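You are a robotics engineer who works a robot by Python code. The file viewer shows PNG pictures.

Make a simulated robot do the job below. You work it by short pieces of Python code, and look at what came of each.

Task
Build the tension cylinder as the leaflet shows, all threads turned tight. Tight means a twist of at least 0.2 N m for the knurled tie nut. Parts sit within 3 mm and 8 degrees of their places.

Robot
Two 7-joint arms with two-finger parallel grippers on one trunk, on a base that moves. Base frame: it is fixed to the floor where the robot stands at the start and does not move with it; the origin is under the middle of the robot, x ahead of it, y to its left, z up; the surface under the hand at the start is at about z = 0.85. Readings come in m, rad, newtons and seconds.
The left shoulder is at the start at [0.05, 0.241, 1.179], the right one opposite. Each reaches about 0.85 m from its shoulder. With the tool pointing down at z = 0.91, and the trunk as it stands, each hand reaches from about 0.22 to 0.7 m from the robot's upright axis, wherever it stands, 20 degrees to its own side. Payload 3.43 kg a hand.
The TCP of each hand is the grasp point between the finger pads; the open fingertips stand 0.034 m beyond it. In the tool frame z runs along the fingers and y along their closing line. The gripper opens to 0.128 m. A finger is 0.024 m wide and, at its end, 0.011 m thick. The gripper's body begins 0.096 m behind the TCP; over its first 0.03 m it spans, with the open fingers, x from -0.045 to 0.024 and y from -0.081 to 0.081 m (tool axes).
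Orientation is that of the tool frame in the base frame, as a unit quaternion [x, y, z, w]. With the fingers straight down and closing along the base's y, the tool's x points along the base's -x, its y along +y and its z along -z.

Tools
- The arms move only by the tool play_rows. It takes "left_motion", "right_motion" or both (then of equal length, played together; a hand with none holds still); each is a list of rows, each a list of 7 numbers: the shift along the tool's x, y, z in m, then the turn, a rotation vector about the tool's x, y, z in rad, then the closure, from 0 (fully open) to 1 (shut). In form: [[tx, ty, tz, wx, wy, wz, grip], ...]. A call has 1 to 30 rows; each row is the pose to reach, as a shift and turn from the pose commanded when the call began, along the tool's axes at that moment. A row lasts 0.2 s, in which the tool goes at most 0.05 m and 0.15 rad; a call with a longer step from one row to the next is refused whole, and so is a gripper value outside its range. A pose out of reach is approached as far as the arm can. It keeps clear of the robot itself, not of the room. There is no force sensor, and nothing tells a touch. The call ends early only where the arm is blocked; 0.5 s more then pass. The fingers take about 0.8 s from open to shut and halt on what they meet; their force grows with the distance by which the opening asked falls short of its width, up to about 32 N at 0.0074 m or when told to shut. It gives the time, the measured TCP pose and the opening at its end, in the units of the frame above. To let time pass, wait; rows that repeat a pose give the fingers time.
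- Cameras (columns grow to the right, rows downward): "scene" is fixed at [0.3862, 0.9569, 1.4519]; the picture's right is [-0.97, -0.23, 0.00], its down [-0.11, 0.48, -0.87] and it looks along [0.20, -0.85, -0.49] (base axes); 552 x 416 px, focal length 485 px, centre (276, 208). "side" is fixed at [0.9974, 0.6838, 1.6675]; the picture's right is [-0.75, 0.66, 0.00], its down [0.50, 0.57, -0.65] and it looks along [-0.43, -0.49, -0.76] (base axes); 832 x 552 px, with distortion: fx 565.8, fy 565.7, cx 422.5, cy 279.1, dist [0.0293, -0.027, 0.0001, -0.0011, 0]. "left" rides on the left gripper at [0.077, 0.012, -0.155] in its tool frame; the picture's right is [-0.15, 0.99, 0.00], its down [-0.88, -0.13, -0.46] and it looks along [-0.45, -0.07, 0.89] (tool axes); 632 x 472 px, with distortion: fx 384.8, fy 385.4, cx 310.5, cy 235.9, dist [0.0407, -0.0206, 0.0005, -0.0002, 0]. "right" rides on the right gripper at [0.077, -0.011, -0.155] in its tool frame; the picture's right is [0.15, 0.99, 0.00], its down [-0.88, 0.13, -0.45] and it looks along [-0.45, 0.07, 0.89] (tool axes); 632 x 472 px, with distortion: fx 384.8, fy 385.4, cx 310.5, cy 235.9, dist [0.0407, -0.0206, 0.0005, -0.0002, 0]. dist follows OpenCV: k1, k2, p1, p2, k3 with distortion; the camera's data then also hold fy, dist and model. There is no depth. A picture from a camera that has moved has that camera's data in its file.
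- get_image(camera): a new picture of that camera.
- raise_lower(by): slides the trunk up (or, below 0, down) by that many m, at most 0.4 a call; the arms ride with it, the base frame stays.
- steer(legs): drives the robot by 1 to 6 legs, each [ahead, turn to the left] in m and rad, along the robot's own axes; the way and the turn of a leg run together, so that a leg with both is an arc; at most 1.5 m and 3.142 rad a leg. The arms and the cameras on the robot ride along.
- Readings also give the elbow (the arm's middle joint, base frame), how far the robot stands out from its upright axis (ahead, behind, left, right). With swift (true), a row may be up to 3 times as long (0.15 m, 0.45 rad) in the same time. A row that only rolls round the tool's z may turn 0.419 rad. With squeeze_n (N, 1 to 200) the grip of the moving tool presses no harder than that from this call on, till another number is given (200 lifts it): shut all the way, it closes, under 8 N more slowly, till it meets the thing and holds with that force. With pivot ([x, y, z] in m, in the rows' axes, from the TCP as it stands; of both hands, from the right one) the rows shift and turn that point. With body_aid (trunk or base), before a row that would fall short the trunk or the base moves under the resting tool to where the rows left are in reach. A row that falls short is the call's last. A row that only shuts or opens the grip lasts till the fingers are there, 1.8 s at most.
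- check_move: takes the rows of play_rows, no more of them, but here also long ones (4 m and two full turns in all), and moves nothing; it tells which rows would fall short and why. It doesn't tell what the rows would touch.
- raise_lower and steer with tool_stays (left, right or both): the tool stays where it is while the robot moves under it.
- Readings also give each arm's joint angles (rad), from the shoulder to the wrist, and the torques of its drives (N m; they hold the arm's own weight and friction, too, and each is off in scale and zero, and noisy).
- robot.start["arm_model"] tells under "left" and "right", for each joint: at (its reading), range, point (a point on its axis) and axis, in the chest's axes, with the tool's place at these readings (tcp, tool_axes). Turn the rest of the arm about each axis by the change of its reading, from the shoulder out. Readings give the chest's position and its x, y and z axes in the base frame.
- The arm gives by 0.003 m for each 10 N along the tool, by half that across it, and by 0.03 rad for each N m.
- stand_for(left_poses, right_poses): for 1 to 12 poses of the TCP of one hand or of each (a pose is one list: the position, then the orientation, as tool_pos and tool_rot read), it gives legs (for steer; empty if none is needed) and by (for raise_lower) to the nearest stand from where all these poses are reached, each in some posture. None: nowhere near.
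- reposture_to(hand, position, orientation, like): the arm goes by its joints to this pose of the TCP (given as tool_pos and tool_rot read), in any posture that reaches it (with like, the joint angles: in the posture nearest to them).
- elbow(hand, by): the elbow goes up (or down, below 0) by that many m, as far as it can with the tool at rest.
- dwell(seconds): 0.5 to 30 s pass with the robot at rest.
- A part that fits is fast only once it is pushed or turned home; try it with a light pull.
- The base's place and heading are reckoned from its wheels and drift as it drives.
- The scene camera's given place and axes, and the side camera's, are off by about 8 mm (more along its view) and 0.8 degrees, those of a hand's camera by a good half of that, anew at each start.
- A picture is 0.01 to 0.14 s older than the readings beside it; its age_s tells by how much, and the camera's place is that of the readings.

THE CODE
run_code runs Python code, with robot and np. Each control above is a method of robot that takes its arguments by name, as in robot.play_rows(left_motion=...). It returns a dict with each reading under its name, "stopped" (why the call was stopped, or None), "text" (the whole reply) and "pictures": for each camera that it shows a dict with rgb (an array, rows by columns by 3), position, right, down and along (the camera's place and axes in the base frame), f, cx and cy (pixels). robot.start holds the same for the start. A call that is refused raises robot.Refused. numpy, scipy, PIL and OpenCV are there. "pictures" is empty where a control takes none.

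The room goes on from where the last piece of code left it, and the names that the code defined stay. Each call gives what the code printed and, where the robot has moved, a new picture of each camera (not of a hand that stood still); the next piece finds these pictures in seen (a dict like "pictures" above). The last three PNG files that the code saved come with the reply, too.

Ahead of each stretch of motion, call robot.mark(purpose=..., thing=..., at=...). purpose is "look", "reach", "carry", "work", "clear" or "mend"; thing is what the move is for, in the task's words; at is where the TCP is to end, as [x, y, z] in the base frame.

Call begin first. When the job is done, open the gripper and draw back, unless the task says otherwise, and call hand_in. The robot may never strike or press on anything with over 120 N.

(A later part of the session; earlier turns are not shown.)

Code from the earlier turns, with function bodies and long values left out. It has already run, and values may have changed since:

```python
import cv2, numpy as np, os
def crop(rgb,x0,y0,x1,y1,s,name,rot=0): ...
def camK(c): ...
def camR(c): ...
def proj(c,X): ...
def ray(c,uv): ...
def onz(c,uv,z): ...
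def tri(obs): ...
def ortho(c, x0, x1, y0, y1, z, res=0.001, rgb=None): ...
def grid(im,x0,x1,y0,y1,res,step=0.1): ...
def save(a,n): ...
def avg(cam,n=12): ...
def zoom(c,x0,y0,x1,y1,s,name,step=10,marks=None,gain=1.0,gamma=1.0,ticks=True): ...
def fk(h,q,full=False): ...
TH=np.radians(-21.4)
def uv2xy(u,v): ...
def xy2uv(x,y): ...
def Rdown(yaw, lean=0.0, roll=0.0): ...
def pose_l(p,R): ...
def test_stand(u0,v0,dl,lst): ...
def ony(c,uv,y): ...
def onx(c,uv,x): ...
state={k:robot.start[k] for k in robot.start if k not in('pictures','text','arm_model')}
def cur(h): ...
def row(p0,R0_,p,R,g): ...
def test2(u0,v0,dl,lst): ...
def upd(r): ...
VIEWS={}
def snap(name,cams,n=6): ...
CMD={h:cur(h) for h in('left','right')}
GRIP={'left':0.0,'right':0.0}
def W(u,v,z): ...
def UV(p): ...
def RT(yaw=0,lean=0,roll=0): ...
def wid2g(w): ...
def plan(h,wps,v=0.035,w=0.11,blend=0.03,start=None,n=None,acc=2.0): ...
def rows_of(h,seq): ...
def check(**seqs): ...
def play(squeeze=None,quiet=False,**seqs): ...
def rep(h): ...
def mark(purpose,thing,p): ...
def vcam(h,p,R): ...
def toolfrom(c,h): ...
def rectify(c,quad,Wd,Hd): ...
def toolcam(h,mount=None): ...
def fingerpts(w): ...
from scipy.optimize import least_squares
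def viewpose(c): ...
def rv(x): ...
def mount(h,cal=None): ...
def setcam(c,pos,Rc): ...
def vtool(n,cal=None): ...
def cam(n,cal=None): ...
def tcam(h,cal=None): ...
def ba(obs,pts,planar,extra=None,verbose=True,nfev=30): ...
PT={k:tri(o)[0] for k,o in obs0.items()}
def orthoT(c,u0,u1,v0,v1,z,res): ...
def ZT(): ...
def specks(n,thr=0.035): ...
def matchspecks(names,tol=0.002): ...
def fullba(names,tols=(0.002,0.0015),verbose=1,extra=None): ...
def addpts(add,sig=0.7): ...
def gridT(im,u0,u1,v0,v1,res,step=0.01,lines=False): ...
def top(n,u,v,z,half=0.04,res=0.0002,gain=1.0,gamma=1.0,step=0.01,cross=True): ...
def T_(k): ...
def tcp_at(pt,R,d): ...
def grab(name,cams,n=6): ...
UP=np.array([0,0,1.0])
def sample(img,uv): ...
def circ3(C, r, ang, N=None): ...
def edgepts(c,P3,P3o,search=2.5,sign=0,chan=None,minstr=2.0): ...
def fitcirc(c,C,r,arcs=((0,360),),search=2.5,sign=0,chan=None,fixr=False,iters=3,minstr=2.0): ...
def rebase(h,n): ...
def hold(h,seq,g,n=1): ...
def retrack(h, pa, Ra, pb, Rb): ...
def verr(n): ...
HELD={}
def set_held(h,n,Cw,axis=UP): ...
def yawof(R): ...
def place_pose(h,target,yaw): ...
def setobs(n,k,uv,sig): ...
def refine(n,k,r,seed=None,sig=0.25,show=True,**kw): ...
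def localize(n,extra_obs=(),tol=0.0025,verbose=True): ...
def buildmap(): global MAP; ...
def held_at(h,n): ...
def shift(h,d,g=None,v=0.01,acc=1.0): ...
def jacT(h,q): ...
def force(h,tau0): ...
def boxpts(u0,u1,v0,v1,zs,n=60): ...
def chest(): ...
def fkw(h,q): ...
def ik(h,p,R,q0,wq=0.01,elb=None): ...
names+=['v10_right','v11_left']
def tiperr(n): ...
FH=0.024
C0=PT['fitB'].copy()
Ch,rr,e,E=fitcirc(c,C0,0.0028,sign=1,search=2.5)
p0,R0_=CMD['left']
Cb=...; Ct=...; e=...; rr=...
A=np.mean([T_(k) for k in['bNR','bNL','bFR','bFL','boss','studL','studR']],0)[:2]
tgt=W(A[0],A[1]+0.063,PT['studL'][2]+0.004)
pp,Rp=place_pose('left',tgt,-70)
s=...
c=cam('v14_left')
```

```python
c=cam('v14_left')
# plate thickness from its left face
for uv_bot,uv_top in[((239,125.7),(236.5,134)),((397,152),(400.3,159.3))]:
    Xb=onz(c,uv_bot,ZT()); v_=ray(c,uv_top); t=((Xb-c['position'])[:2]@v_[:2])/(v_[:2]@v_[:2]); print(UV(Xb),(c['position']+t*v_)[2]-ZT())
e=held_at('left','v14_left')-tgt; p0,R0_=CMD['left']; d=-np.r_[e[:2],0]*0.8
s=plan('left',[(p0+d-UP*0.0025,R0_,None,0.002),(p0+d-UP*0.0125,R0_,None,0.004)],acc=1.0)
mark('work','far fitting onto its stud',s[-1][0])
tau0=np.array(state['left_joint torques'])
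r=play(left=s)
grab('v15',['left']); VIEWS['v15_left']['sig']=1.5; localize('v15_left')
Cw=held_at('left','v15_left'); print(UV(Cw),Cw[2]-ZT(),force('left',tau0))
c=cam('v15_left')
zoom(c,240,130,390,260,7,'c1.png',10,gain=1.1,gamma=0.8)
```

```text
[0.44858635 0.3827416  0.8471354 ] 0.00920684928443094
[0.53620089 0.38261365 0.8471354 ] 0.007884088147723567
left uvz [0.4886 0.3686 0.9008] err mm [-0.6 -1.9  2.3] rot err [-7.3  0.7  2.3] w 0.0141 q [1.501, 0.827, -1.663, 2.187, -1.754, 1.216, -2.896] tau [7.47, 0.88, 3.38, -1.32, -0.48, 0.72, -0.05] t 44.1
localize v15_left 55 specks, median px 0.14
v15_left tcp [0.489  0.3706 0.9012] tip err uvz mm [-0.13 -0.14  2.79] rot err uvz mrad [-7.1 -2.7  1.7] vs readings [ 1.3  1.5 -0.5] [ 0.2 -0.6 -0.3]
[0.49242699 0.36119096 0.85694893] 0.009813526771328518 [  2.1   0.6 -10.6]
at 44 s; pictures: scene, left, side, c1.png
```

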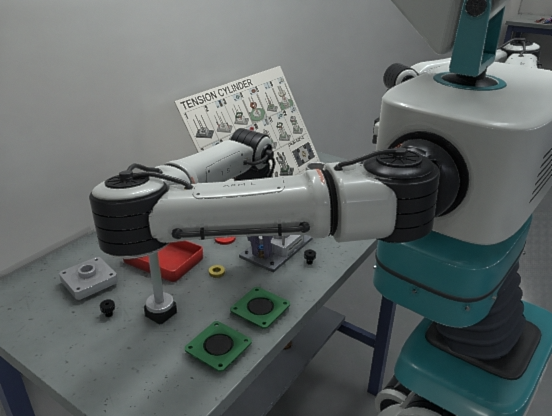

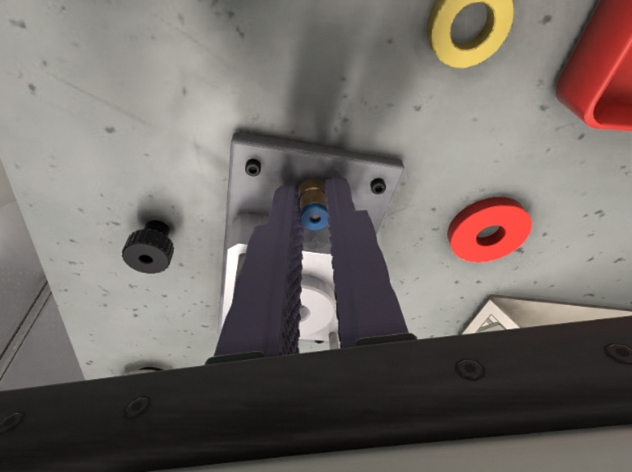

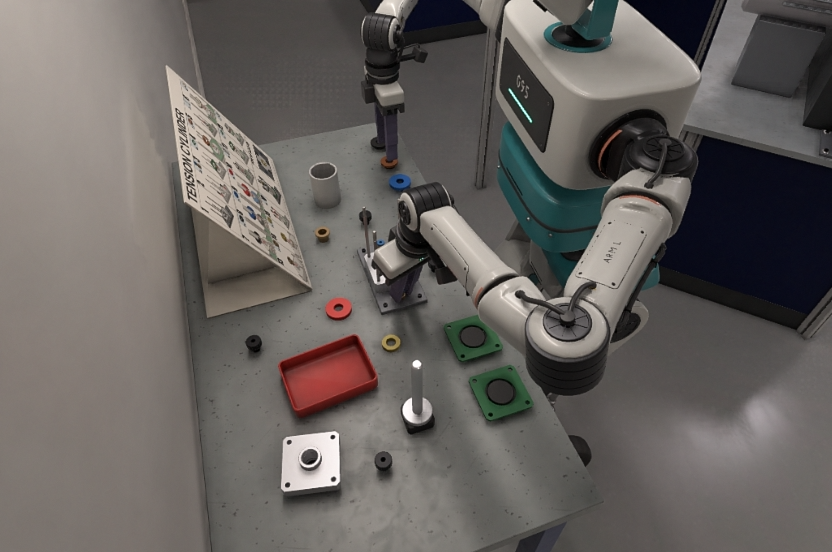

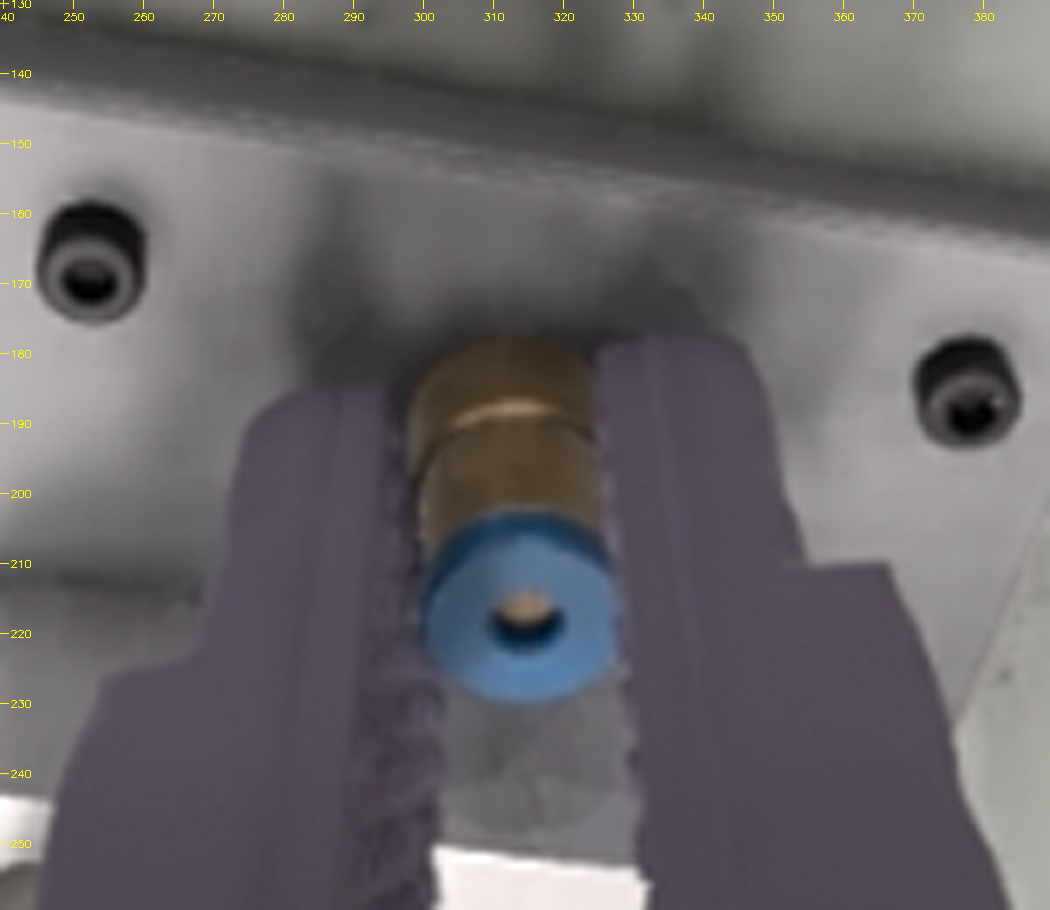

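```python
p0,R0_=CMD['left']
s=[(p0-UP*0.002,R0_,1.0),(p0-UP*0.004,R0_,1.0),(p0-UP*0.004,R0_,1.0),(p0+UP*0.001,R0_,1.0),(p0+UP*0.0055,R0_,1.0)]
r=play(left=s)
grab('v16',['left']); VIEWS['v16_left']['sig']=1.5; localize('v16_left')
Cw=held_at('left','v16_left'); print(UV(Cw),Cw[2]-ZT(),force('left',tau0))
```

```text
left uvz [0.4887 0.3686 0.9008] err mm [-0.5 -1.9 -3.2] rot err [-7.3  3.2 -0.9] w 0.0141 q [1.501, 0.831, -1.66, 2.189, -1.749, 1.216, -2.901] tau [12.44, 2.71, 7.17, -0.57, -0.09, 1.15, -0.03] t 45.3
localize v16_left 56 specks, median px 0.13
v16_left tcp [0.4891 0.3707 0.9012] tip err uvz mm [-0.06 -0.13 -2.71] rot err uvz mrad [-9.6 -1.   0.2] vs readings [ 1.3  1.4 -0.6] [-0.1 -1.3  0.6]
[0.49246373 0.36116295 0.85694588] 0.009810481245511204 [-0.4  7.7  6.7]
at 45 s; pictures: scene, side
```

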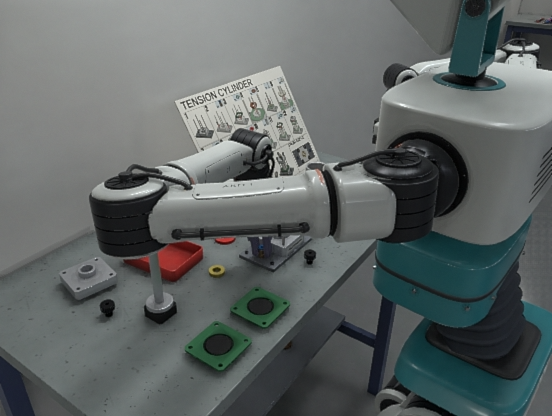

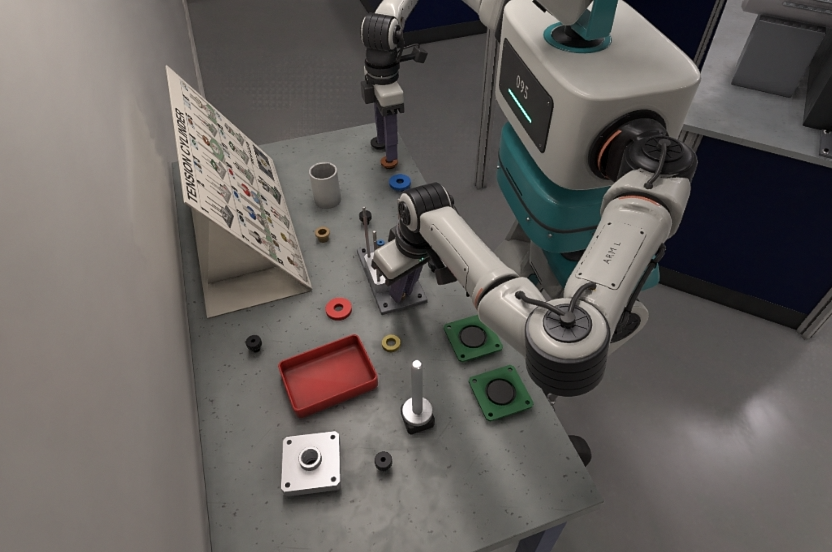

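```python
p0,R0_=CMD['left']; ga=T_('gasA'); Rg=RT(0,0)
ph=tcp_at(W(ga[0],ga[1],ZT()+0.035),Rg,0.034)
pn=p0-UP*0.0027
s=[(pn,R0_,1.0),(pn,R0_,wid2g(0.0215))]
GRIP['left']=wid2g(0.0215)
s+=plan('left',[(pn+W(-0.004,0.015,0.035),R0_,wid2g(0.024),0.02),(ph+W(0.02,-0.03,0.02),RT(-15,4),wid2g(0.098)),(ph,Rg,None,0.02)],start=(pn,R0_),w=0.13)
pg=ph-UP*0.029
Ra=RT(90,0); pa=tcp_at(W(A[0],A[1],ZT()+0.163),Ra,0.034)
print(len(s),check(left=s+[(pg,Rg,.3),(pg+UP*0.015,Rg,.3),(pa+W(-0.05,0.13,0),RT(35,0),.3),(pa,Ra,.3),(pa-UP*0.13,Ra,.3)]))
```

```text
16 every row is in reach
at 45 s; pictures: scene, side
```

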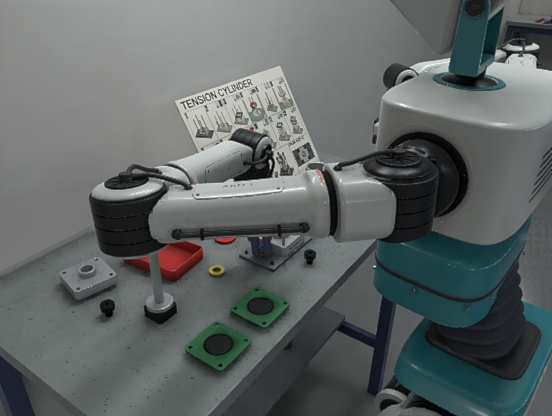

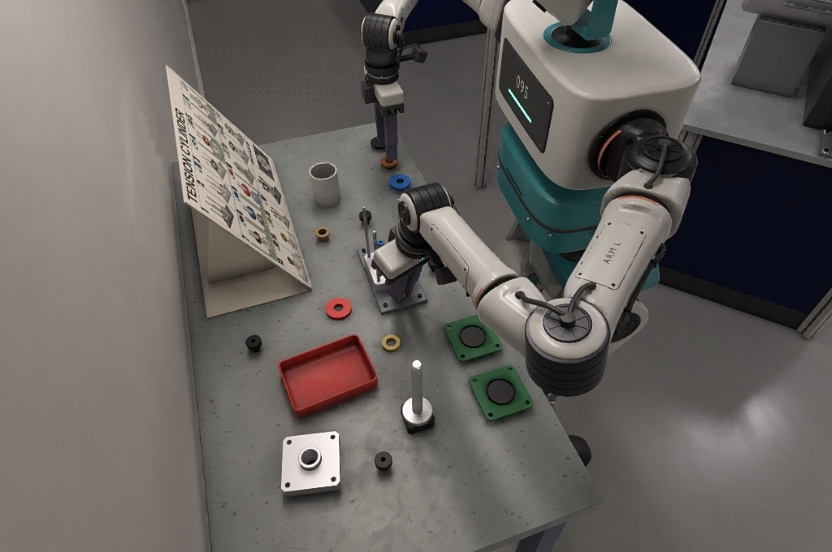

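```python
GRIP['left']=1.0
mark('clear','far fitting',s[5][0])
mark('reach','first gasket',pg)
r=play(left=s)
grab('v17',['left']); names+=['v14_left','v17_left']; fullba(names); buildmap(); verr('v17_left')
c=cam('v17_left')
zoom(c,190,70,440,290,5,'c1.png',10,gain=1.1,gamma=0.8)
zoom(avg('scene'),235,215,325,280,12,'c2.png',10,gain=1.4)
```

```text
left uvz [0.4003 0.4896 0.9163] err mm [-2.   0.4  0.2] rot err [0.7 3.9 3.4] w 0.0976 q [1.543, 1.122, -1.674, 2.484, -1.676, 1.503, -1.688] tau [7.89, -0.21, 5.29, -0.24, 0.05, 0.17, 0.05] t 49.5
iters 3 cost 255.2 n 2339
m_left [-1.2 -1.1  4.5  2.2 -6.3 10.7] +- [0.3 0.3 0.5 0.8 0.9 1.1]
m_right [ 1.6 -5.4  0.7  5.6 -2.8  1.8] +- [0.3 0.2 0.5 0.7 0.8 1.1]
f_scene [-9.3  1.2 -6.4  5.  15.6  4.2] +- [1.4 1.1 1.5 1.4 1.3 1.3]
f_side [-2.9 -0.  -1.5 -3.5  2.7  4.3] +- [1.3 1.  1.  0.9 1.1 1. ]
odo [-0.3 -7.9  8.4] +- [0.6 0.8 1.2]
zt [-2.6] +- [0.5]
{'v0_left': (45, 0.14), 'v0_right': (133, 0.11), 'v0_scene': (54, 0.22), 'v0_side': (94, 0.18), 'v10_right': (43, 0.06), 'v11_left': (67, 0.08), 'v12_left': (23, 0.07), 'v14_left': (67, 0.07), 'v17_left': (40, 0.06), 'v1_left': (98, 0.11), 'v1_right': (141, 0.07), 'v2_right': (22, 0.11), 'v3_right': (48, 0.05), 'v4_right': (33, 0.07), 'v5_right': (59, 0.08)}
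left tip [[0.3, -0.8], [-0.0, -1.7], [-0.5, 0.6], [-0.3, -0.2], [1.6, 0.3], [-1.4, 1.4], [0.2, -0.2]]
right tip [[0.5, 0.4], [-0.0, -0.4], [-0.1, 0.5], [0.1, -0.4], [1.3, 0.5], [-0.9, 0.2], [-1.0, -0.5]]
map 270
v17_left tcp [0.401  0.4898 0.9176] tip err uvz mm [-1.45  0.53  1.43] rot err uvz mrad [-1.1  4.1  4.5] vs readings [0.8 0.4 0.4] [-0.4 -0.3  0.2]
at 49 s; pictures: scene, left, side, c1.png, c2.png
```

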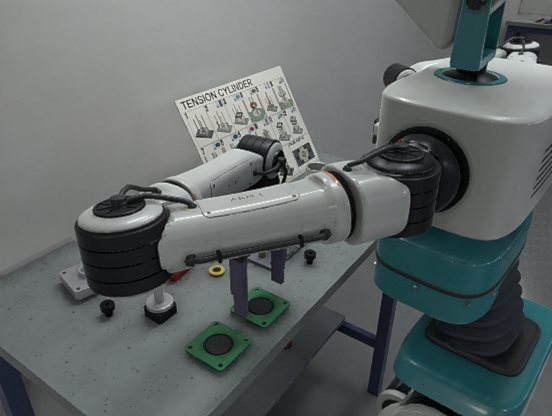

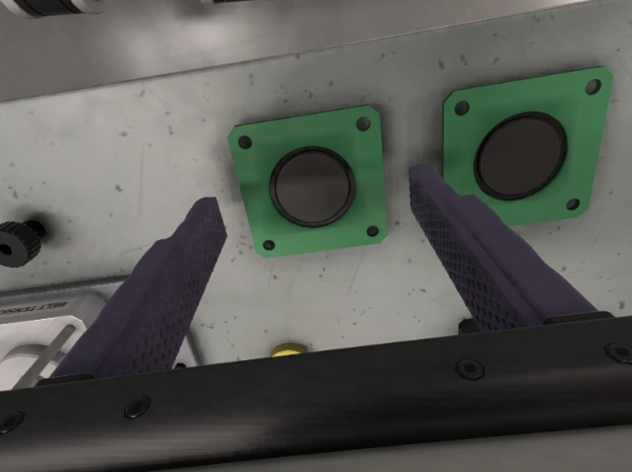

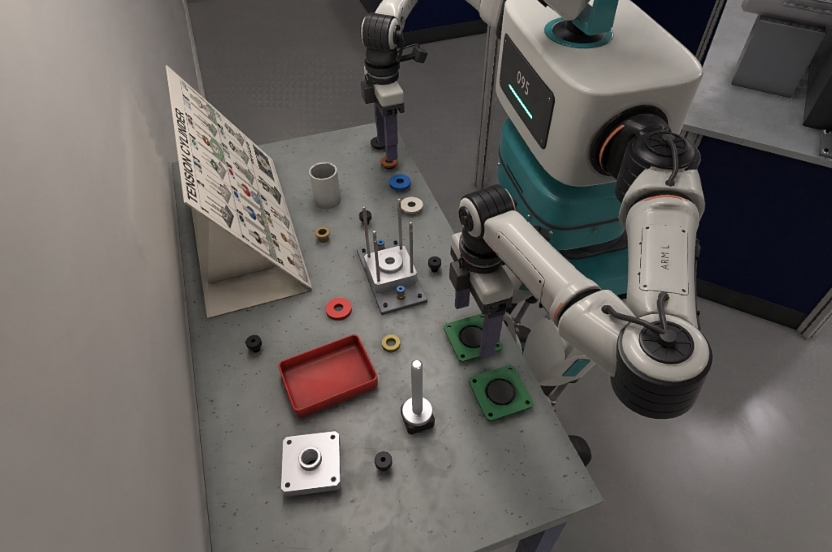

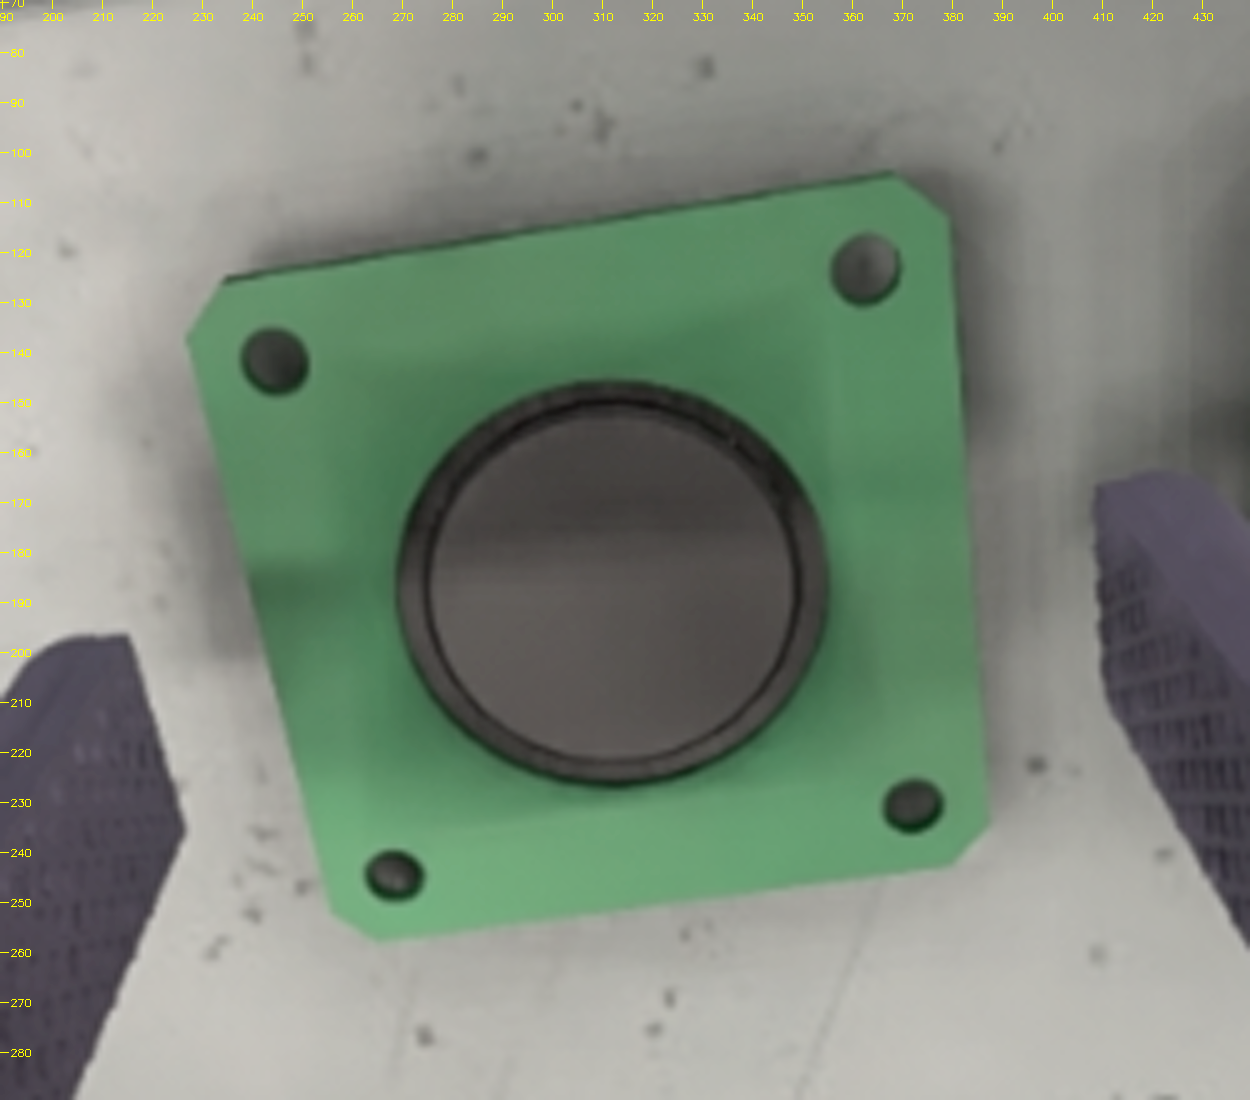

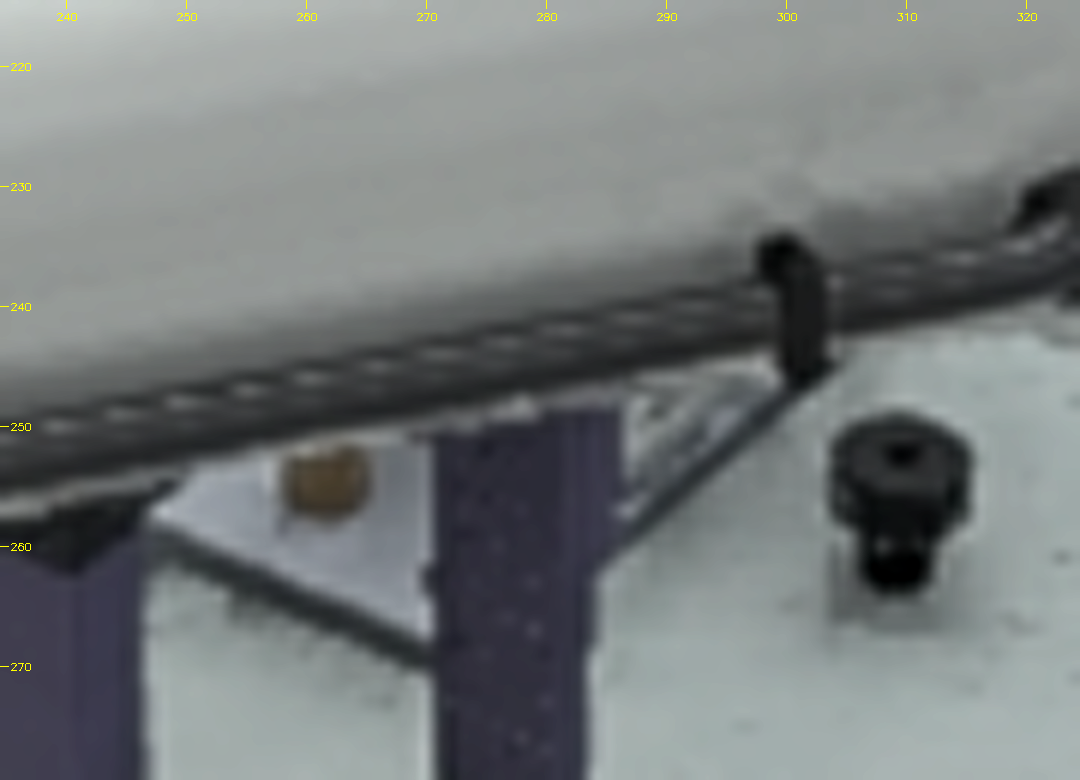

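```python
SQ=np.array([[-1,-1,0],[-1,1,0],[1,-1,0],[1,1,0]])*0.032
def sqpts(C,yaw,tilt=(0,0)):
    return np.asarray(C)+SQ@(rv([tilt[0],tilt[1],0])@rv([0,0,TH+np.radians(yaw)])).T
def fitsquare(c,C,yaw=0,r=0.00375,use=(0,1,2,3),fixz=False,tilt=False,**kw):
    P_=sqpts(C,yaw); U=[];rs=[]
    for i in use:
        Ci,rr,e,E=fitcirc(c,P_[i],r,**kw); U.append(proj(c,Ci)); rs.append(round(rr*1000,2))
    U=np.array(U); use=list(use)
    f=lambda x:(proj(c,sqpts(np.r_[x[:2],C[2] if fixz else x[2]],x[3],x[4:6] if tilt else (0,0))[use])-U).ravel()
    o=least_squares(f,np.r_[C,yaw,0,0],x_scale=[.001,.001,.001,1,.01,.01]); x=o.x
    if fixz: x[2]=C[2]
    print('square',UV(x[:3]).round(4),'h',round(x[2]-ZT(),4),'yaw',round(x[3],2),'tilt deg',np.degrees(UV(np.r_[x[4:6],0])[:2]).round(2),'r',rs,'res',o.fun.round(2))
    return x[:3],x[3],U
GRN=(-0.5,1,-0.5)
c=cam('v17_left')
CgA,yA,U=fitsquare(c,PT['gasA'],0,chan=GRN,sign=1)
CgA,yA,U=fitsquare(c,CgA,yA,sign=1)
CgB,yB,U=fitsquare(c,PT['gasB'],0,sign=1)
for n in['v1_left','v0_left']: fitsquare(cam(n),CgA,0,sign=1,search=1.5)
print(fitcirc(c,CgA,0.025,sign=1,search=2)[:3])
zoom(VIEWS['v0_scene'],225,280,295,335,16,'c1.png',5,marks=proj(cam('v0_scene'),boxpts(UV(CgA)[0]-0.041,UV(CgA)[0]+0.041,UV(CgA)[1]-0.041,UV(CgA)[1]+0.041,[CgA[2],CgA[2]-0.003],20)),gain=1.5)
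```

```text
square [0.4021 0.4888 0.8594] h 0.012 yaw -0.08 tilt deg [0. 0.] r [np.float64(3.52), np.float64(3.57), np.float64(3.4), np.float64(3.47)] res [-0.09 -0.    0.04  0.06  0.04 -0.05  0.01 -0.02]
square [0.4022 0.4888 0.8597] h 0.0123 yaw -0.1 tilt deg [0. 0.] r [np.float64(3.71), np.float64(3.79), np.float64(3.67), np.float64(3.7)] res [ 0.05 -0.06 -0.07 -0.02  0.03  0.04 -0.    0.04]
Traceback (most recent call last):
  File "code46", line 8, in fitsquare
    Ci,rr,e,E=fitcirc(c,P_[i],r,**kw); U.append(proj(c,Ci)); rs.append(round(rr*1000,2))
              ~~~~~~~^^^^^^^^^^^^^^^^
  File "code21", line 36, in fitcirc
    E=np.vstack(E); X=onz(c,E,C[2])[:,:2]; sc_=np.linalg.norm(C-c['position'])/c['f']
                      ~~~^^^^^^^^^^
  File "code2", line 25, in onz
    v=ray(c,uv); t=(z-c['position'][2])/v[...,2]
  File "code2", line 20, in ray
    p=cv2.undistortPoints(np.array(uv,float).reshape(-1,1,2),K,d).reshape(-1,2)
      ~~~~~~~~~~~~~~~~~~~^^^^^^^^^^^^^^^^^^^^^^^^^^^^^^^^^^^^^^^^
cv2.error: OpenCV(4.12.0) /io/opencv/modules/calib3d/src/undistort.dispatch.cpp:347: error: (-215:Assertion failed) CV_IS_MAT(_src) && CV_IS_MAT(_dst) && (_src->rows == 1 || _src->cols == 1) && (_dst->rows == 1 || _dst->cols == 1) && _src->cols + _src->rows - 1 == _dst->rows + _dst->cols - 1 && (CV_MAT_TYPE(_src->type) == CV_32FC2 || CV_MAT_TYPE(_src->type) == CV_64FC2) && (CV_MAT_TYPE(_dst->type) == CV_32FC2 || CV_MAT_TYPE(_dst->type) == CV_64FC2) in function 'cvUndistortPointsInternal'
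at 49 s; pictures: none, as the robot has not moved
```

```python
pg=tcp_at(np.r_[CgA[:2],ZT()+0.006],Rg,0.034)-0.7*tiperr('v17_left')
s=hold('left',plan('left',[(pg,Rg,wid2g(0.094))],v=0.012),1.0)
r=play(left=s,squeeze=16)
grab('v18',['left']); localize('v18_left')
c=cam('v18_left')
Cg,yg,U=fitsquare(c,CgA,0,sign=1); Cg,yg,U=fitsquare(c,Cg,yg,sign=1,tilt=True)
p,R=vtool('v18_left'); print(R.T@(Cg-p),yawof(R))
```

```text
left uvz [0.4037 0.4895 0.8875] err mm [0.5 1.  1.1] rot err [ 3.1  5.5 -2.8] w 0.081 q [1.464, 1.105, -1.723, 2.454, -1.787, 1.454, -1.698] tau [7.48, 0.54, 5.28, 0.38, -0.01, 0.11, 0.01] t 51.8
localize v18_left 19 specks, median px 0.1
v18_left tcp [0.4037 0.4888 0.8874] tip err uvz mm [0.31 0.38 0.96] rot err uvz mrad [ 1.1  5.4 -3.5] vs readings [ 0.5 -0.4 -0.8] [ 0.8  0.2 -1. ]
square [0.4022 0.4888 0.8596] h 0.0122 yaw -0.11 tilt deg [0. 0.] r [np.float64(3.73), np.float64(3.79), np.float64(3.7), np.float64(3.7)] res [ 0.06 -0.06 -0.11  0.01 -0.04  0.01  0.09  0.04]
square [0.4022 0.4888 0.8597] h 0.0122 yaw -0.14 tilt deg [-0.1   0.16] r [np.float64(3.73), np.float64(3.79), np.float64(3.71), np.float64(3.7)] res [ 0.01 -0.01 -0.02  0.04 -0.06  0.    0.07 -0.03]
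[1.34374182e-03 4.59090772e-06 2.77379794e-02] -0.20052996714254506
at 52 s; pictures: scene, left, side
```

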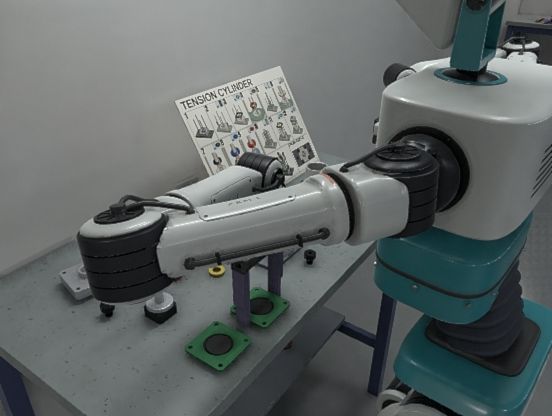

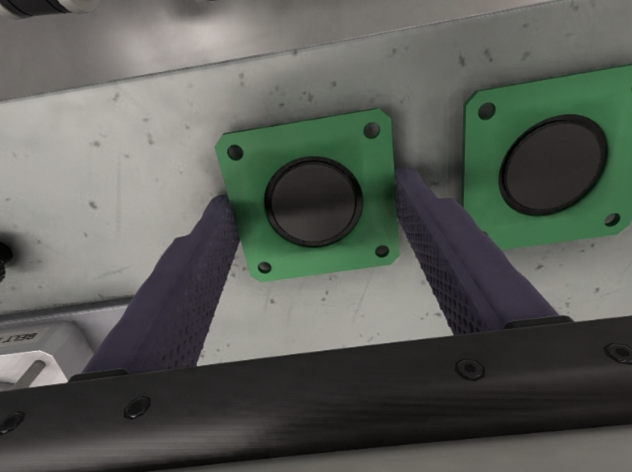

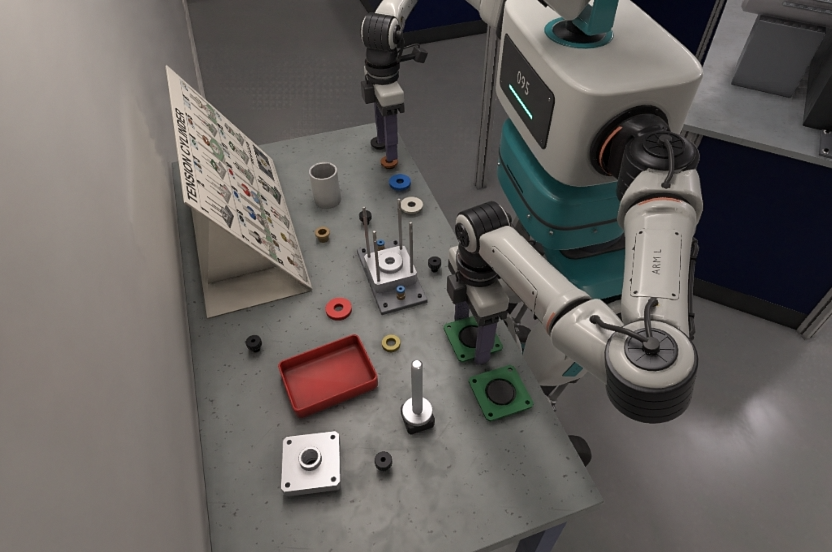

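```python
def set_held_sq(h,n,C,yaw):
    p,R=vtool(n); HELD[h]={'pt':R.T@(np.asarray(C)-p),'R':R.copy(),'dyaw':yaw-yawof(R)}
set_held_sq('left','v18_left',Cg,yg)
for k in['tNR','tNL','tFR','tFL','bNR','bNL','bFR','bFL','boss']: print(k,T_(k).round(4),round(PT[k][2]-ZT(),4))
A=np.mean([T_(k) for k in['bNR','bNL','bFR','bFL','boss','studL','studR']],0)[:2]
ZTIP=np.mean([PT[k][2] for k in['tNR','tFR']]); print(A,ZTIP-ZT())
tgt=W(A[0],A[1],ZTIP+0.004+0.006)
pp,Rp=place_pose('left',tgt,90-HELD['left']['dyaw'])
p0,R0_=CMD['left']
s=plan('left',[(p0+UP*0.02,R0_,1.0,0.012),(W(0.44,0.45,pp[2]+0.02),RT(35,0),1.0),(pp+UP*0.018,Rp,1.0),(pp,Rp,1.0,0.01)],w=0.13)
print(len(s),check(left=s))
mark('carry','first gasket',pp-UP*0.13)
r=play(left=s)
grab('v19',['left']); localize('v19_left')
print(UV(held_at('left','v19_left')-tgt)*1000)
c=cam('v19_left')
zoom(c,200,90,420,300,6,'c1.png',10,marks=proj(c,[PT[k] for k in['tNR','tNL','tFR','tFL']]),gain=1.1,gamma=0.8)
```

```text
tNR [0.4599 0.2667 1.0066] 0.1591
tNL [0.4601 0.331  1.0061] 0.1586
tFR [0.5239 0.2666 1.0072] 0.1597
tFL [0.5241 0.3305 1.0071] 0.1596
bNR [0.4596 0.2666 0.8827] 0.0352
bNL [0.4601 0.3308 0.8826] 0.0352
bFR [0.5239 0.2666 0.8826] 0.0352
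bFL [0.5238 0.3305 0.8823] 0.0349
boss [0.492  0.2987 0.8917] 0.0442
[0.49192812 0.29863945] 0.15942310315723174
18 every row is in reach
left uvz [0.4908 0.2989 1.0435] err mm [-1.2 -1.3 -1.1] rot err [-0.9 -2.  -2.4] w 0.081 q [1.902, 0.375, -1.635, 1.833, -1.257, 1.546, -0.047] tau [12.1, 1.17, 6.75, -2.17, -0.11, -0.07, -0.03] t 55.9
localize v19_left 68 specks, median px 0.11
v19_left tcp [0.492  0.2981 1.0444] tip err uvz mm [ 0.08 -1.98 -0.21] rot err uvz mrad [ 1.6 -0.7 -2.2] vs readings [ 1.2 -0.4 -0.1] [ 0.6  0.3 -1. ]
[ 0.07943556 -1.98407187 -0.21262448]
at 56 s; pictures: scene, left, side, c1.png
```

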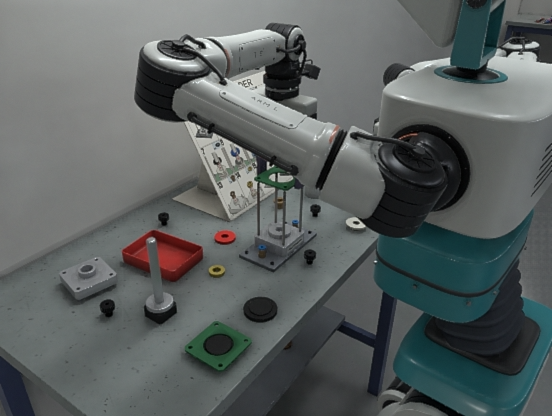

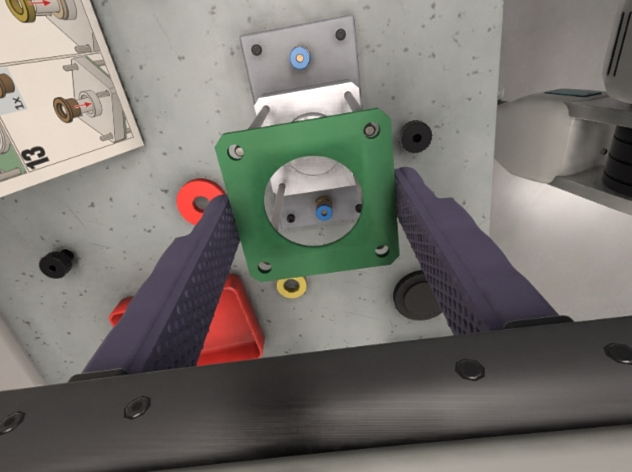

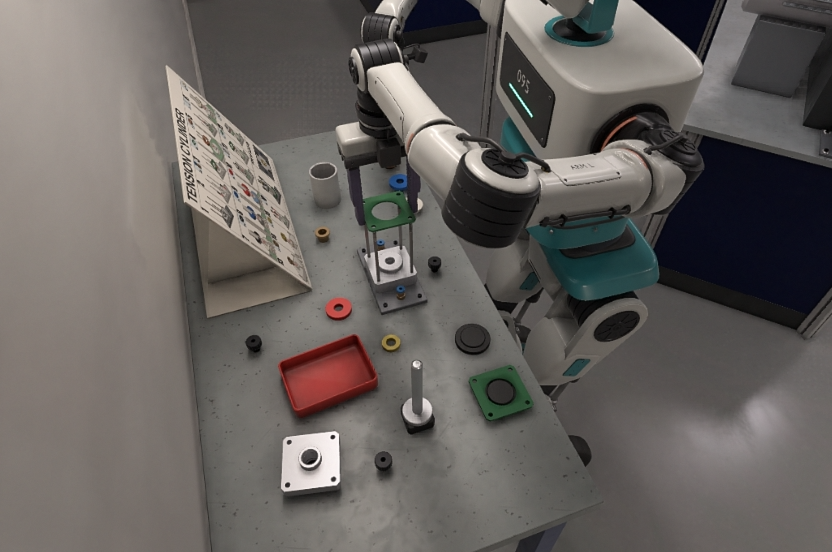

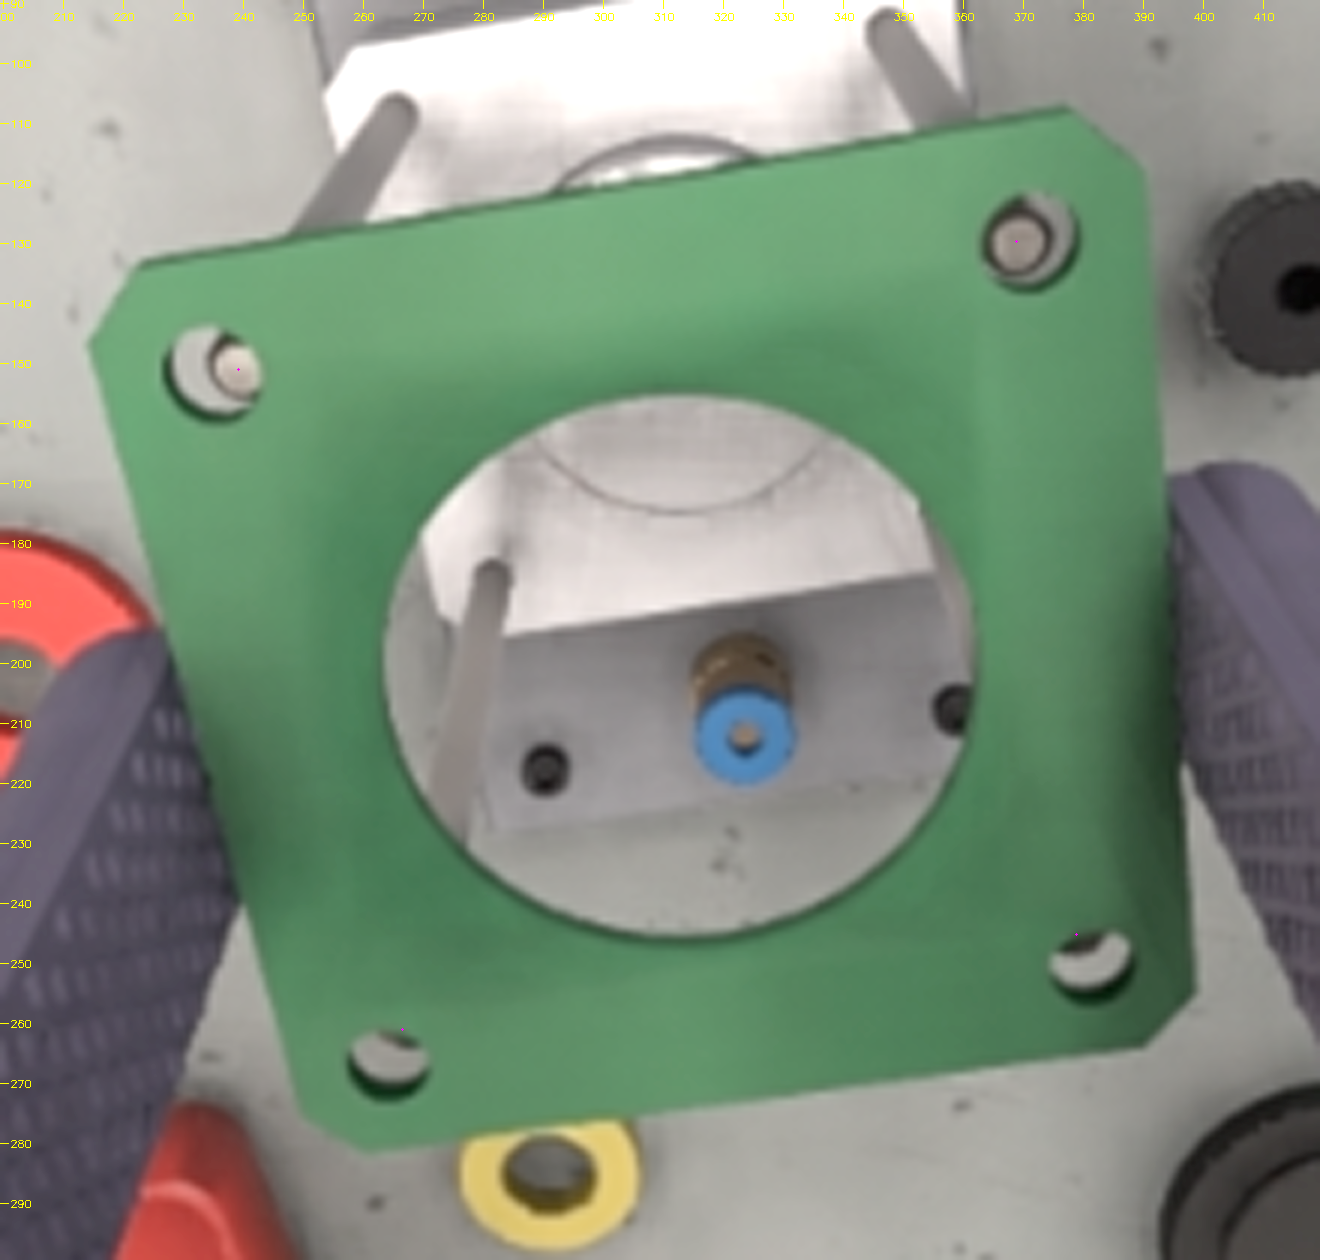

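```python
def nudge(h,n,tgt,gain=0.9,v=0.004,dyaw=0.0):
    e=held_at(h,n)-tgt; p0,R0_=CMD[h]; d=-e*np.array([gain,gain,1])
    return plan(h,[(p0+d,rv([0,0,np.radians(dyaw)])@R0_,None)],v=v,acc=1.0)
def look(n,h,sig=1.0,extra=()):
    grab(n,[h]); VIEWS[n+'_'+h]['sig']=sig; localize(n+'_'+h,extra); return cam(n+'_'+h)
tgt=W(A[0],A[1],ZTIP+0.003+0.002)
r=play(left=nudge('left','v19_left',tgt,gain=0.8,dyaw=0.1))
c=look('v20','left'); print(UV(held_at('left','v20_left')-tgt)*1000)
Cg2,yg2,U=fitsquare(c,held_at('left','v20_left'),0,chan=GRN,sign=1,search=1.5)
zoom(c,200,90,420,300,6,'c1.png',10,marks=proj(c,[PT[k] for k in['tNR','tNL','tFR','tFL']]),gain=1.1,gamma=0.8)
```

```text
left uvz [0.4918 0.3022 1.0394] err mm [-0.1  0.4 -0.4] rot err [ 0.7 -0.8 -4.2] w 0.081 q [1.897, 0.382, -1.641, 1.843, -1.264, 1.539, -0.045] tau [12.63, 0.58, 7.06, -2.06, 0.05, 0.04, 0.07] t 56.7
localize v20_left 69 specks, median px 0.12
v20_left tcp [0.4915 0.3003 1.0403] tip err uvz mm [-0.43 -1.38  0.44] rot err uvz mrad [ 2.4 -0.1 -4.4] vs readings [ 0.1 -1.3  0.1] [ 0.3  0.4 -0.6]
[-0.49498972  0.19871746  0.64929652]
square [0.4914 0.2989 1.0121] h 0.1646 yaw -0.1 tilt deg [0. 0.] r [np.float64(3.59), np.float64(3.51), np.float64(3.6), np.float64(3.53)] res [ 0.05  0.08  0.07 -0.09 -0.05  0.03 -0.07 -0.04]
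at 57 s; pictures: scene, left, side, c1.png
```

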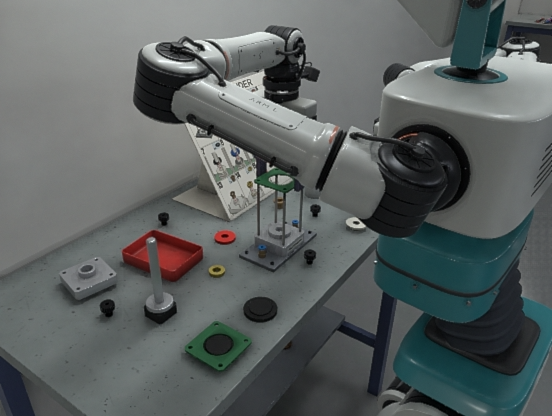

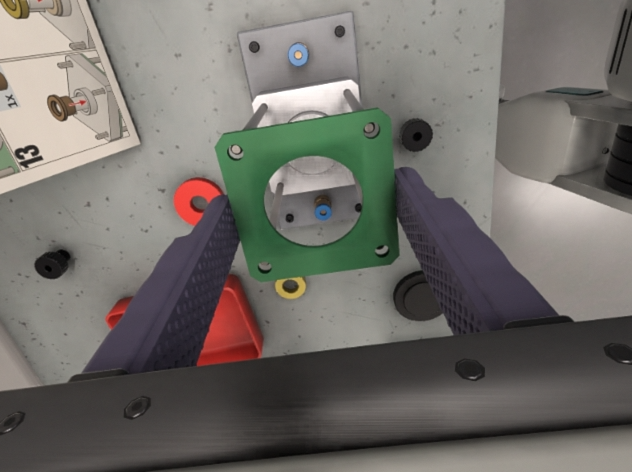

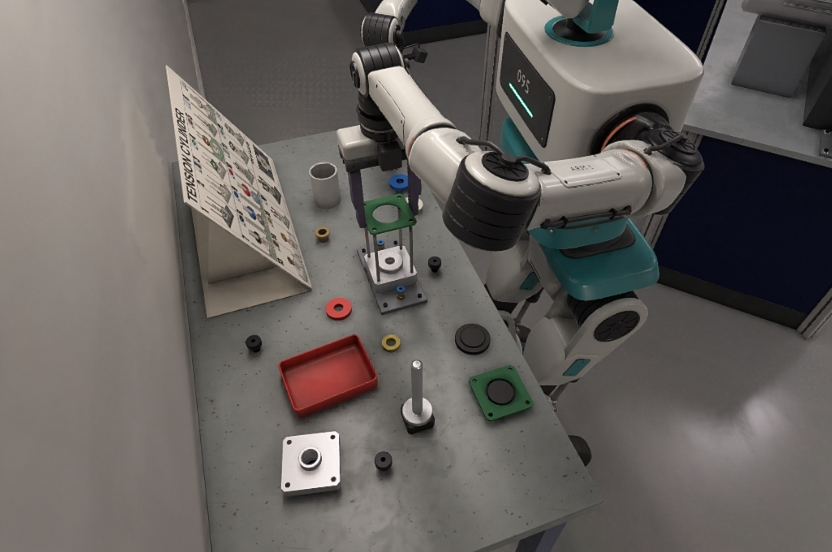

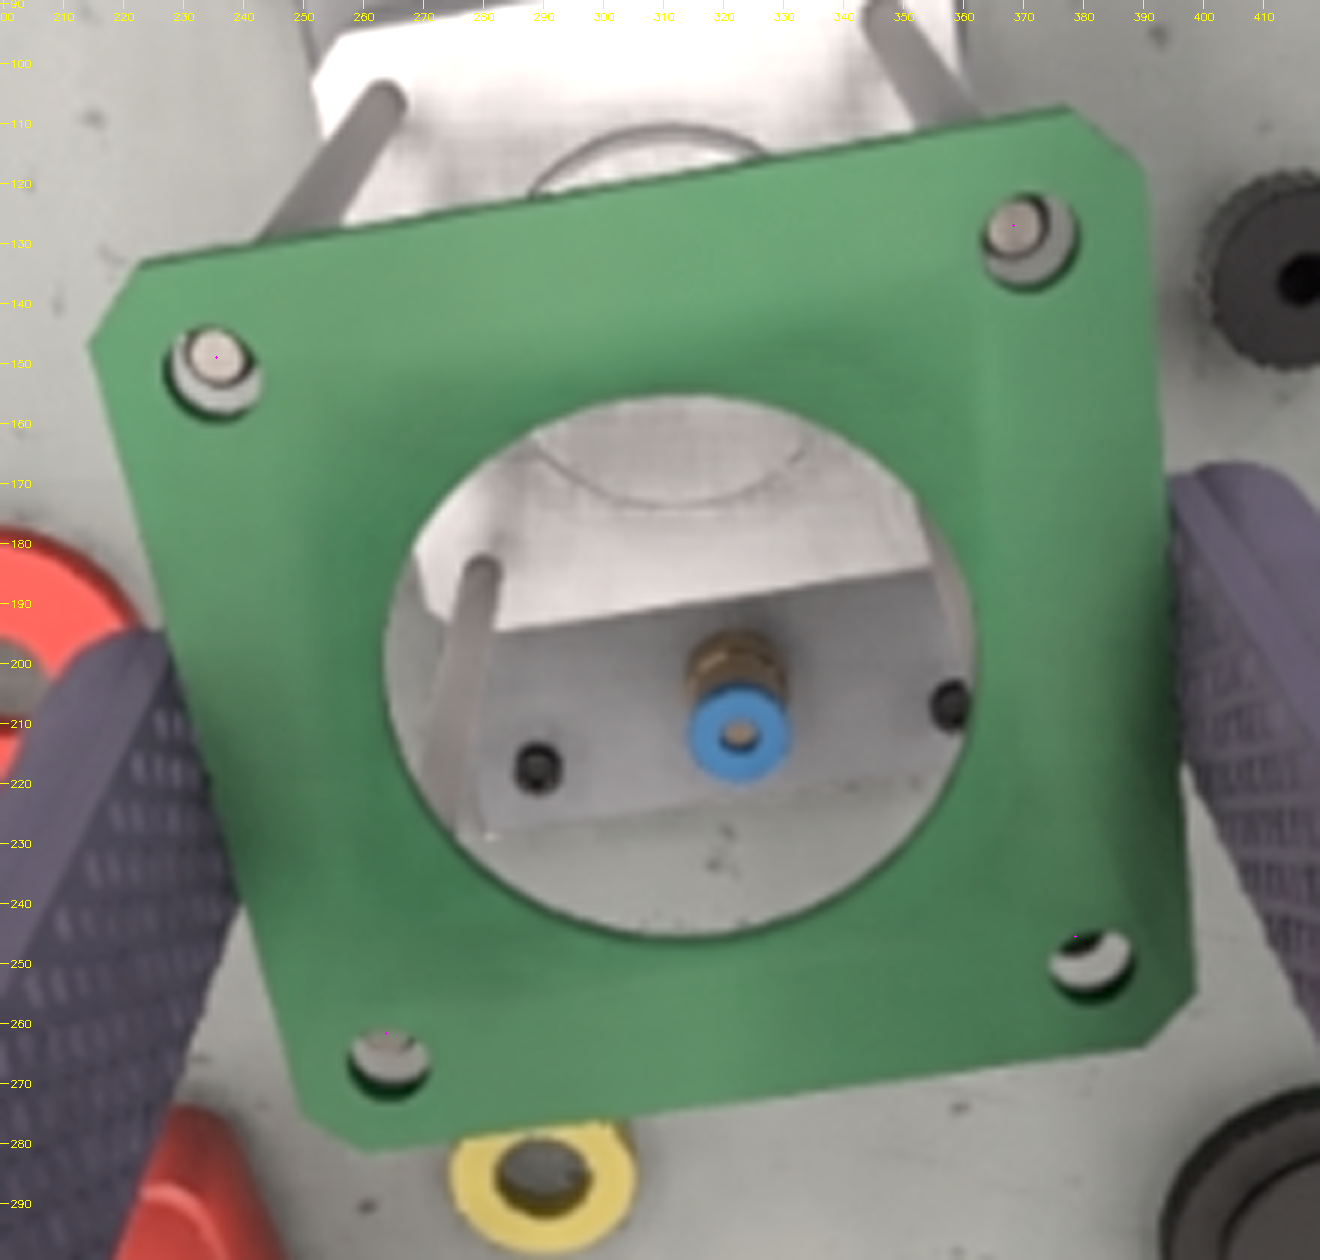

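```python
p0,R0_=CMD['left']; e=held_at('left','v20_left')-W(A[0],A[1],ZT()+0.042)
d=-np.r_[e[:2],0]*0.8
s=plan('left',[(p0+d-UP*0.002,R0_,None,0.002),(p0+d-UP*0.012,R0_,None,0.005),(p0+d-UP*(e[2]-0.01),R0_,None,0.018),(p0+d-UP*e[2],R0_,None,0.006)],acc=1.5)
print(len(s),check(left=s))
tau0=np.array(state['left_joint torques'])
r=play(left=s)
c=look('v21','left',1.5); print(UV(held_at('left','v21_left')))
Cg2,yg2,U=fitsquare(c,held_at('left','v21_left'),0,chan=GRN,sign=1,search=1.5,use=(0,2),fixz=True)
zoom(c,200,90,420,300,6,'c1.png',10,gain=1.1,gamma=0.8)
```

```text
12 every row is in reach
left uvz [0.4919 0.3025 0.9186] err mm [-0.4  1.   1.9] rot err [ 1.9 -2.5 -4.2] w 0.081 q [1.691, 0.37, -1.799, 1.881, -1.518, 1.358, 0.0] tau [10.82, 0.36, 4.91, -1.57, -0.17, 0.37, -0.08] t 59.3
localize v21_left 61 specks, median px 0.12
v21_left tcp [0.4923 0.3006 0.9194] tip err uvz mm [ 0.07 -0.92  2.61] rot err uvz mrad [ 1.1 -1.4 -5.1] vs readings [ 0.9 -1.7 -0.2] [-1.1 -0.3 -0.8]
[0.49232665 0.29914352 0.8916184 ]
square [0.4923 0.2993 0.8916] h 0.0442 yaw -0.16 tilt deg [0. 0.] r [np.float64(3.94), np.float64(3.95)] res [-0.12  0.01  0.12 -0.03]
at 59 s; pictures: scene, left, side, c1.png
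```

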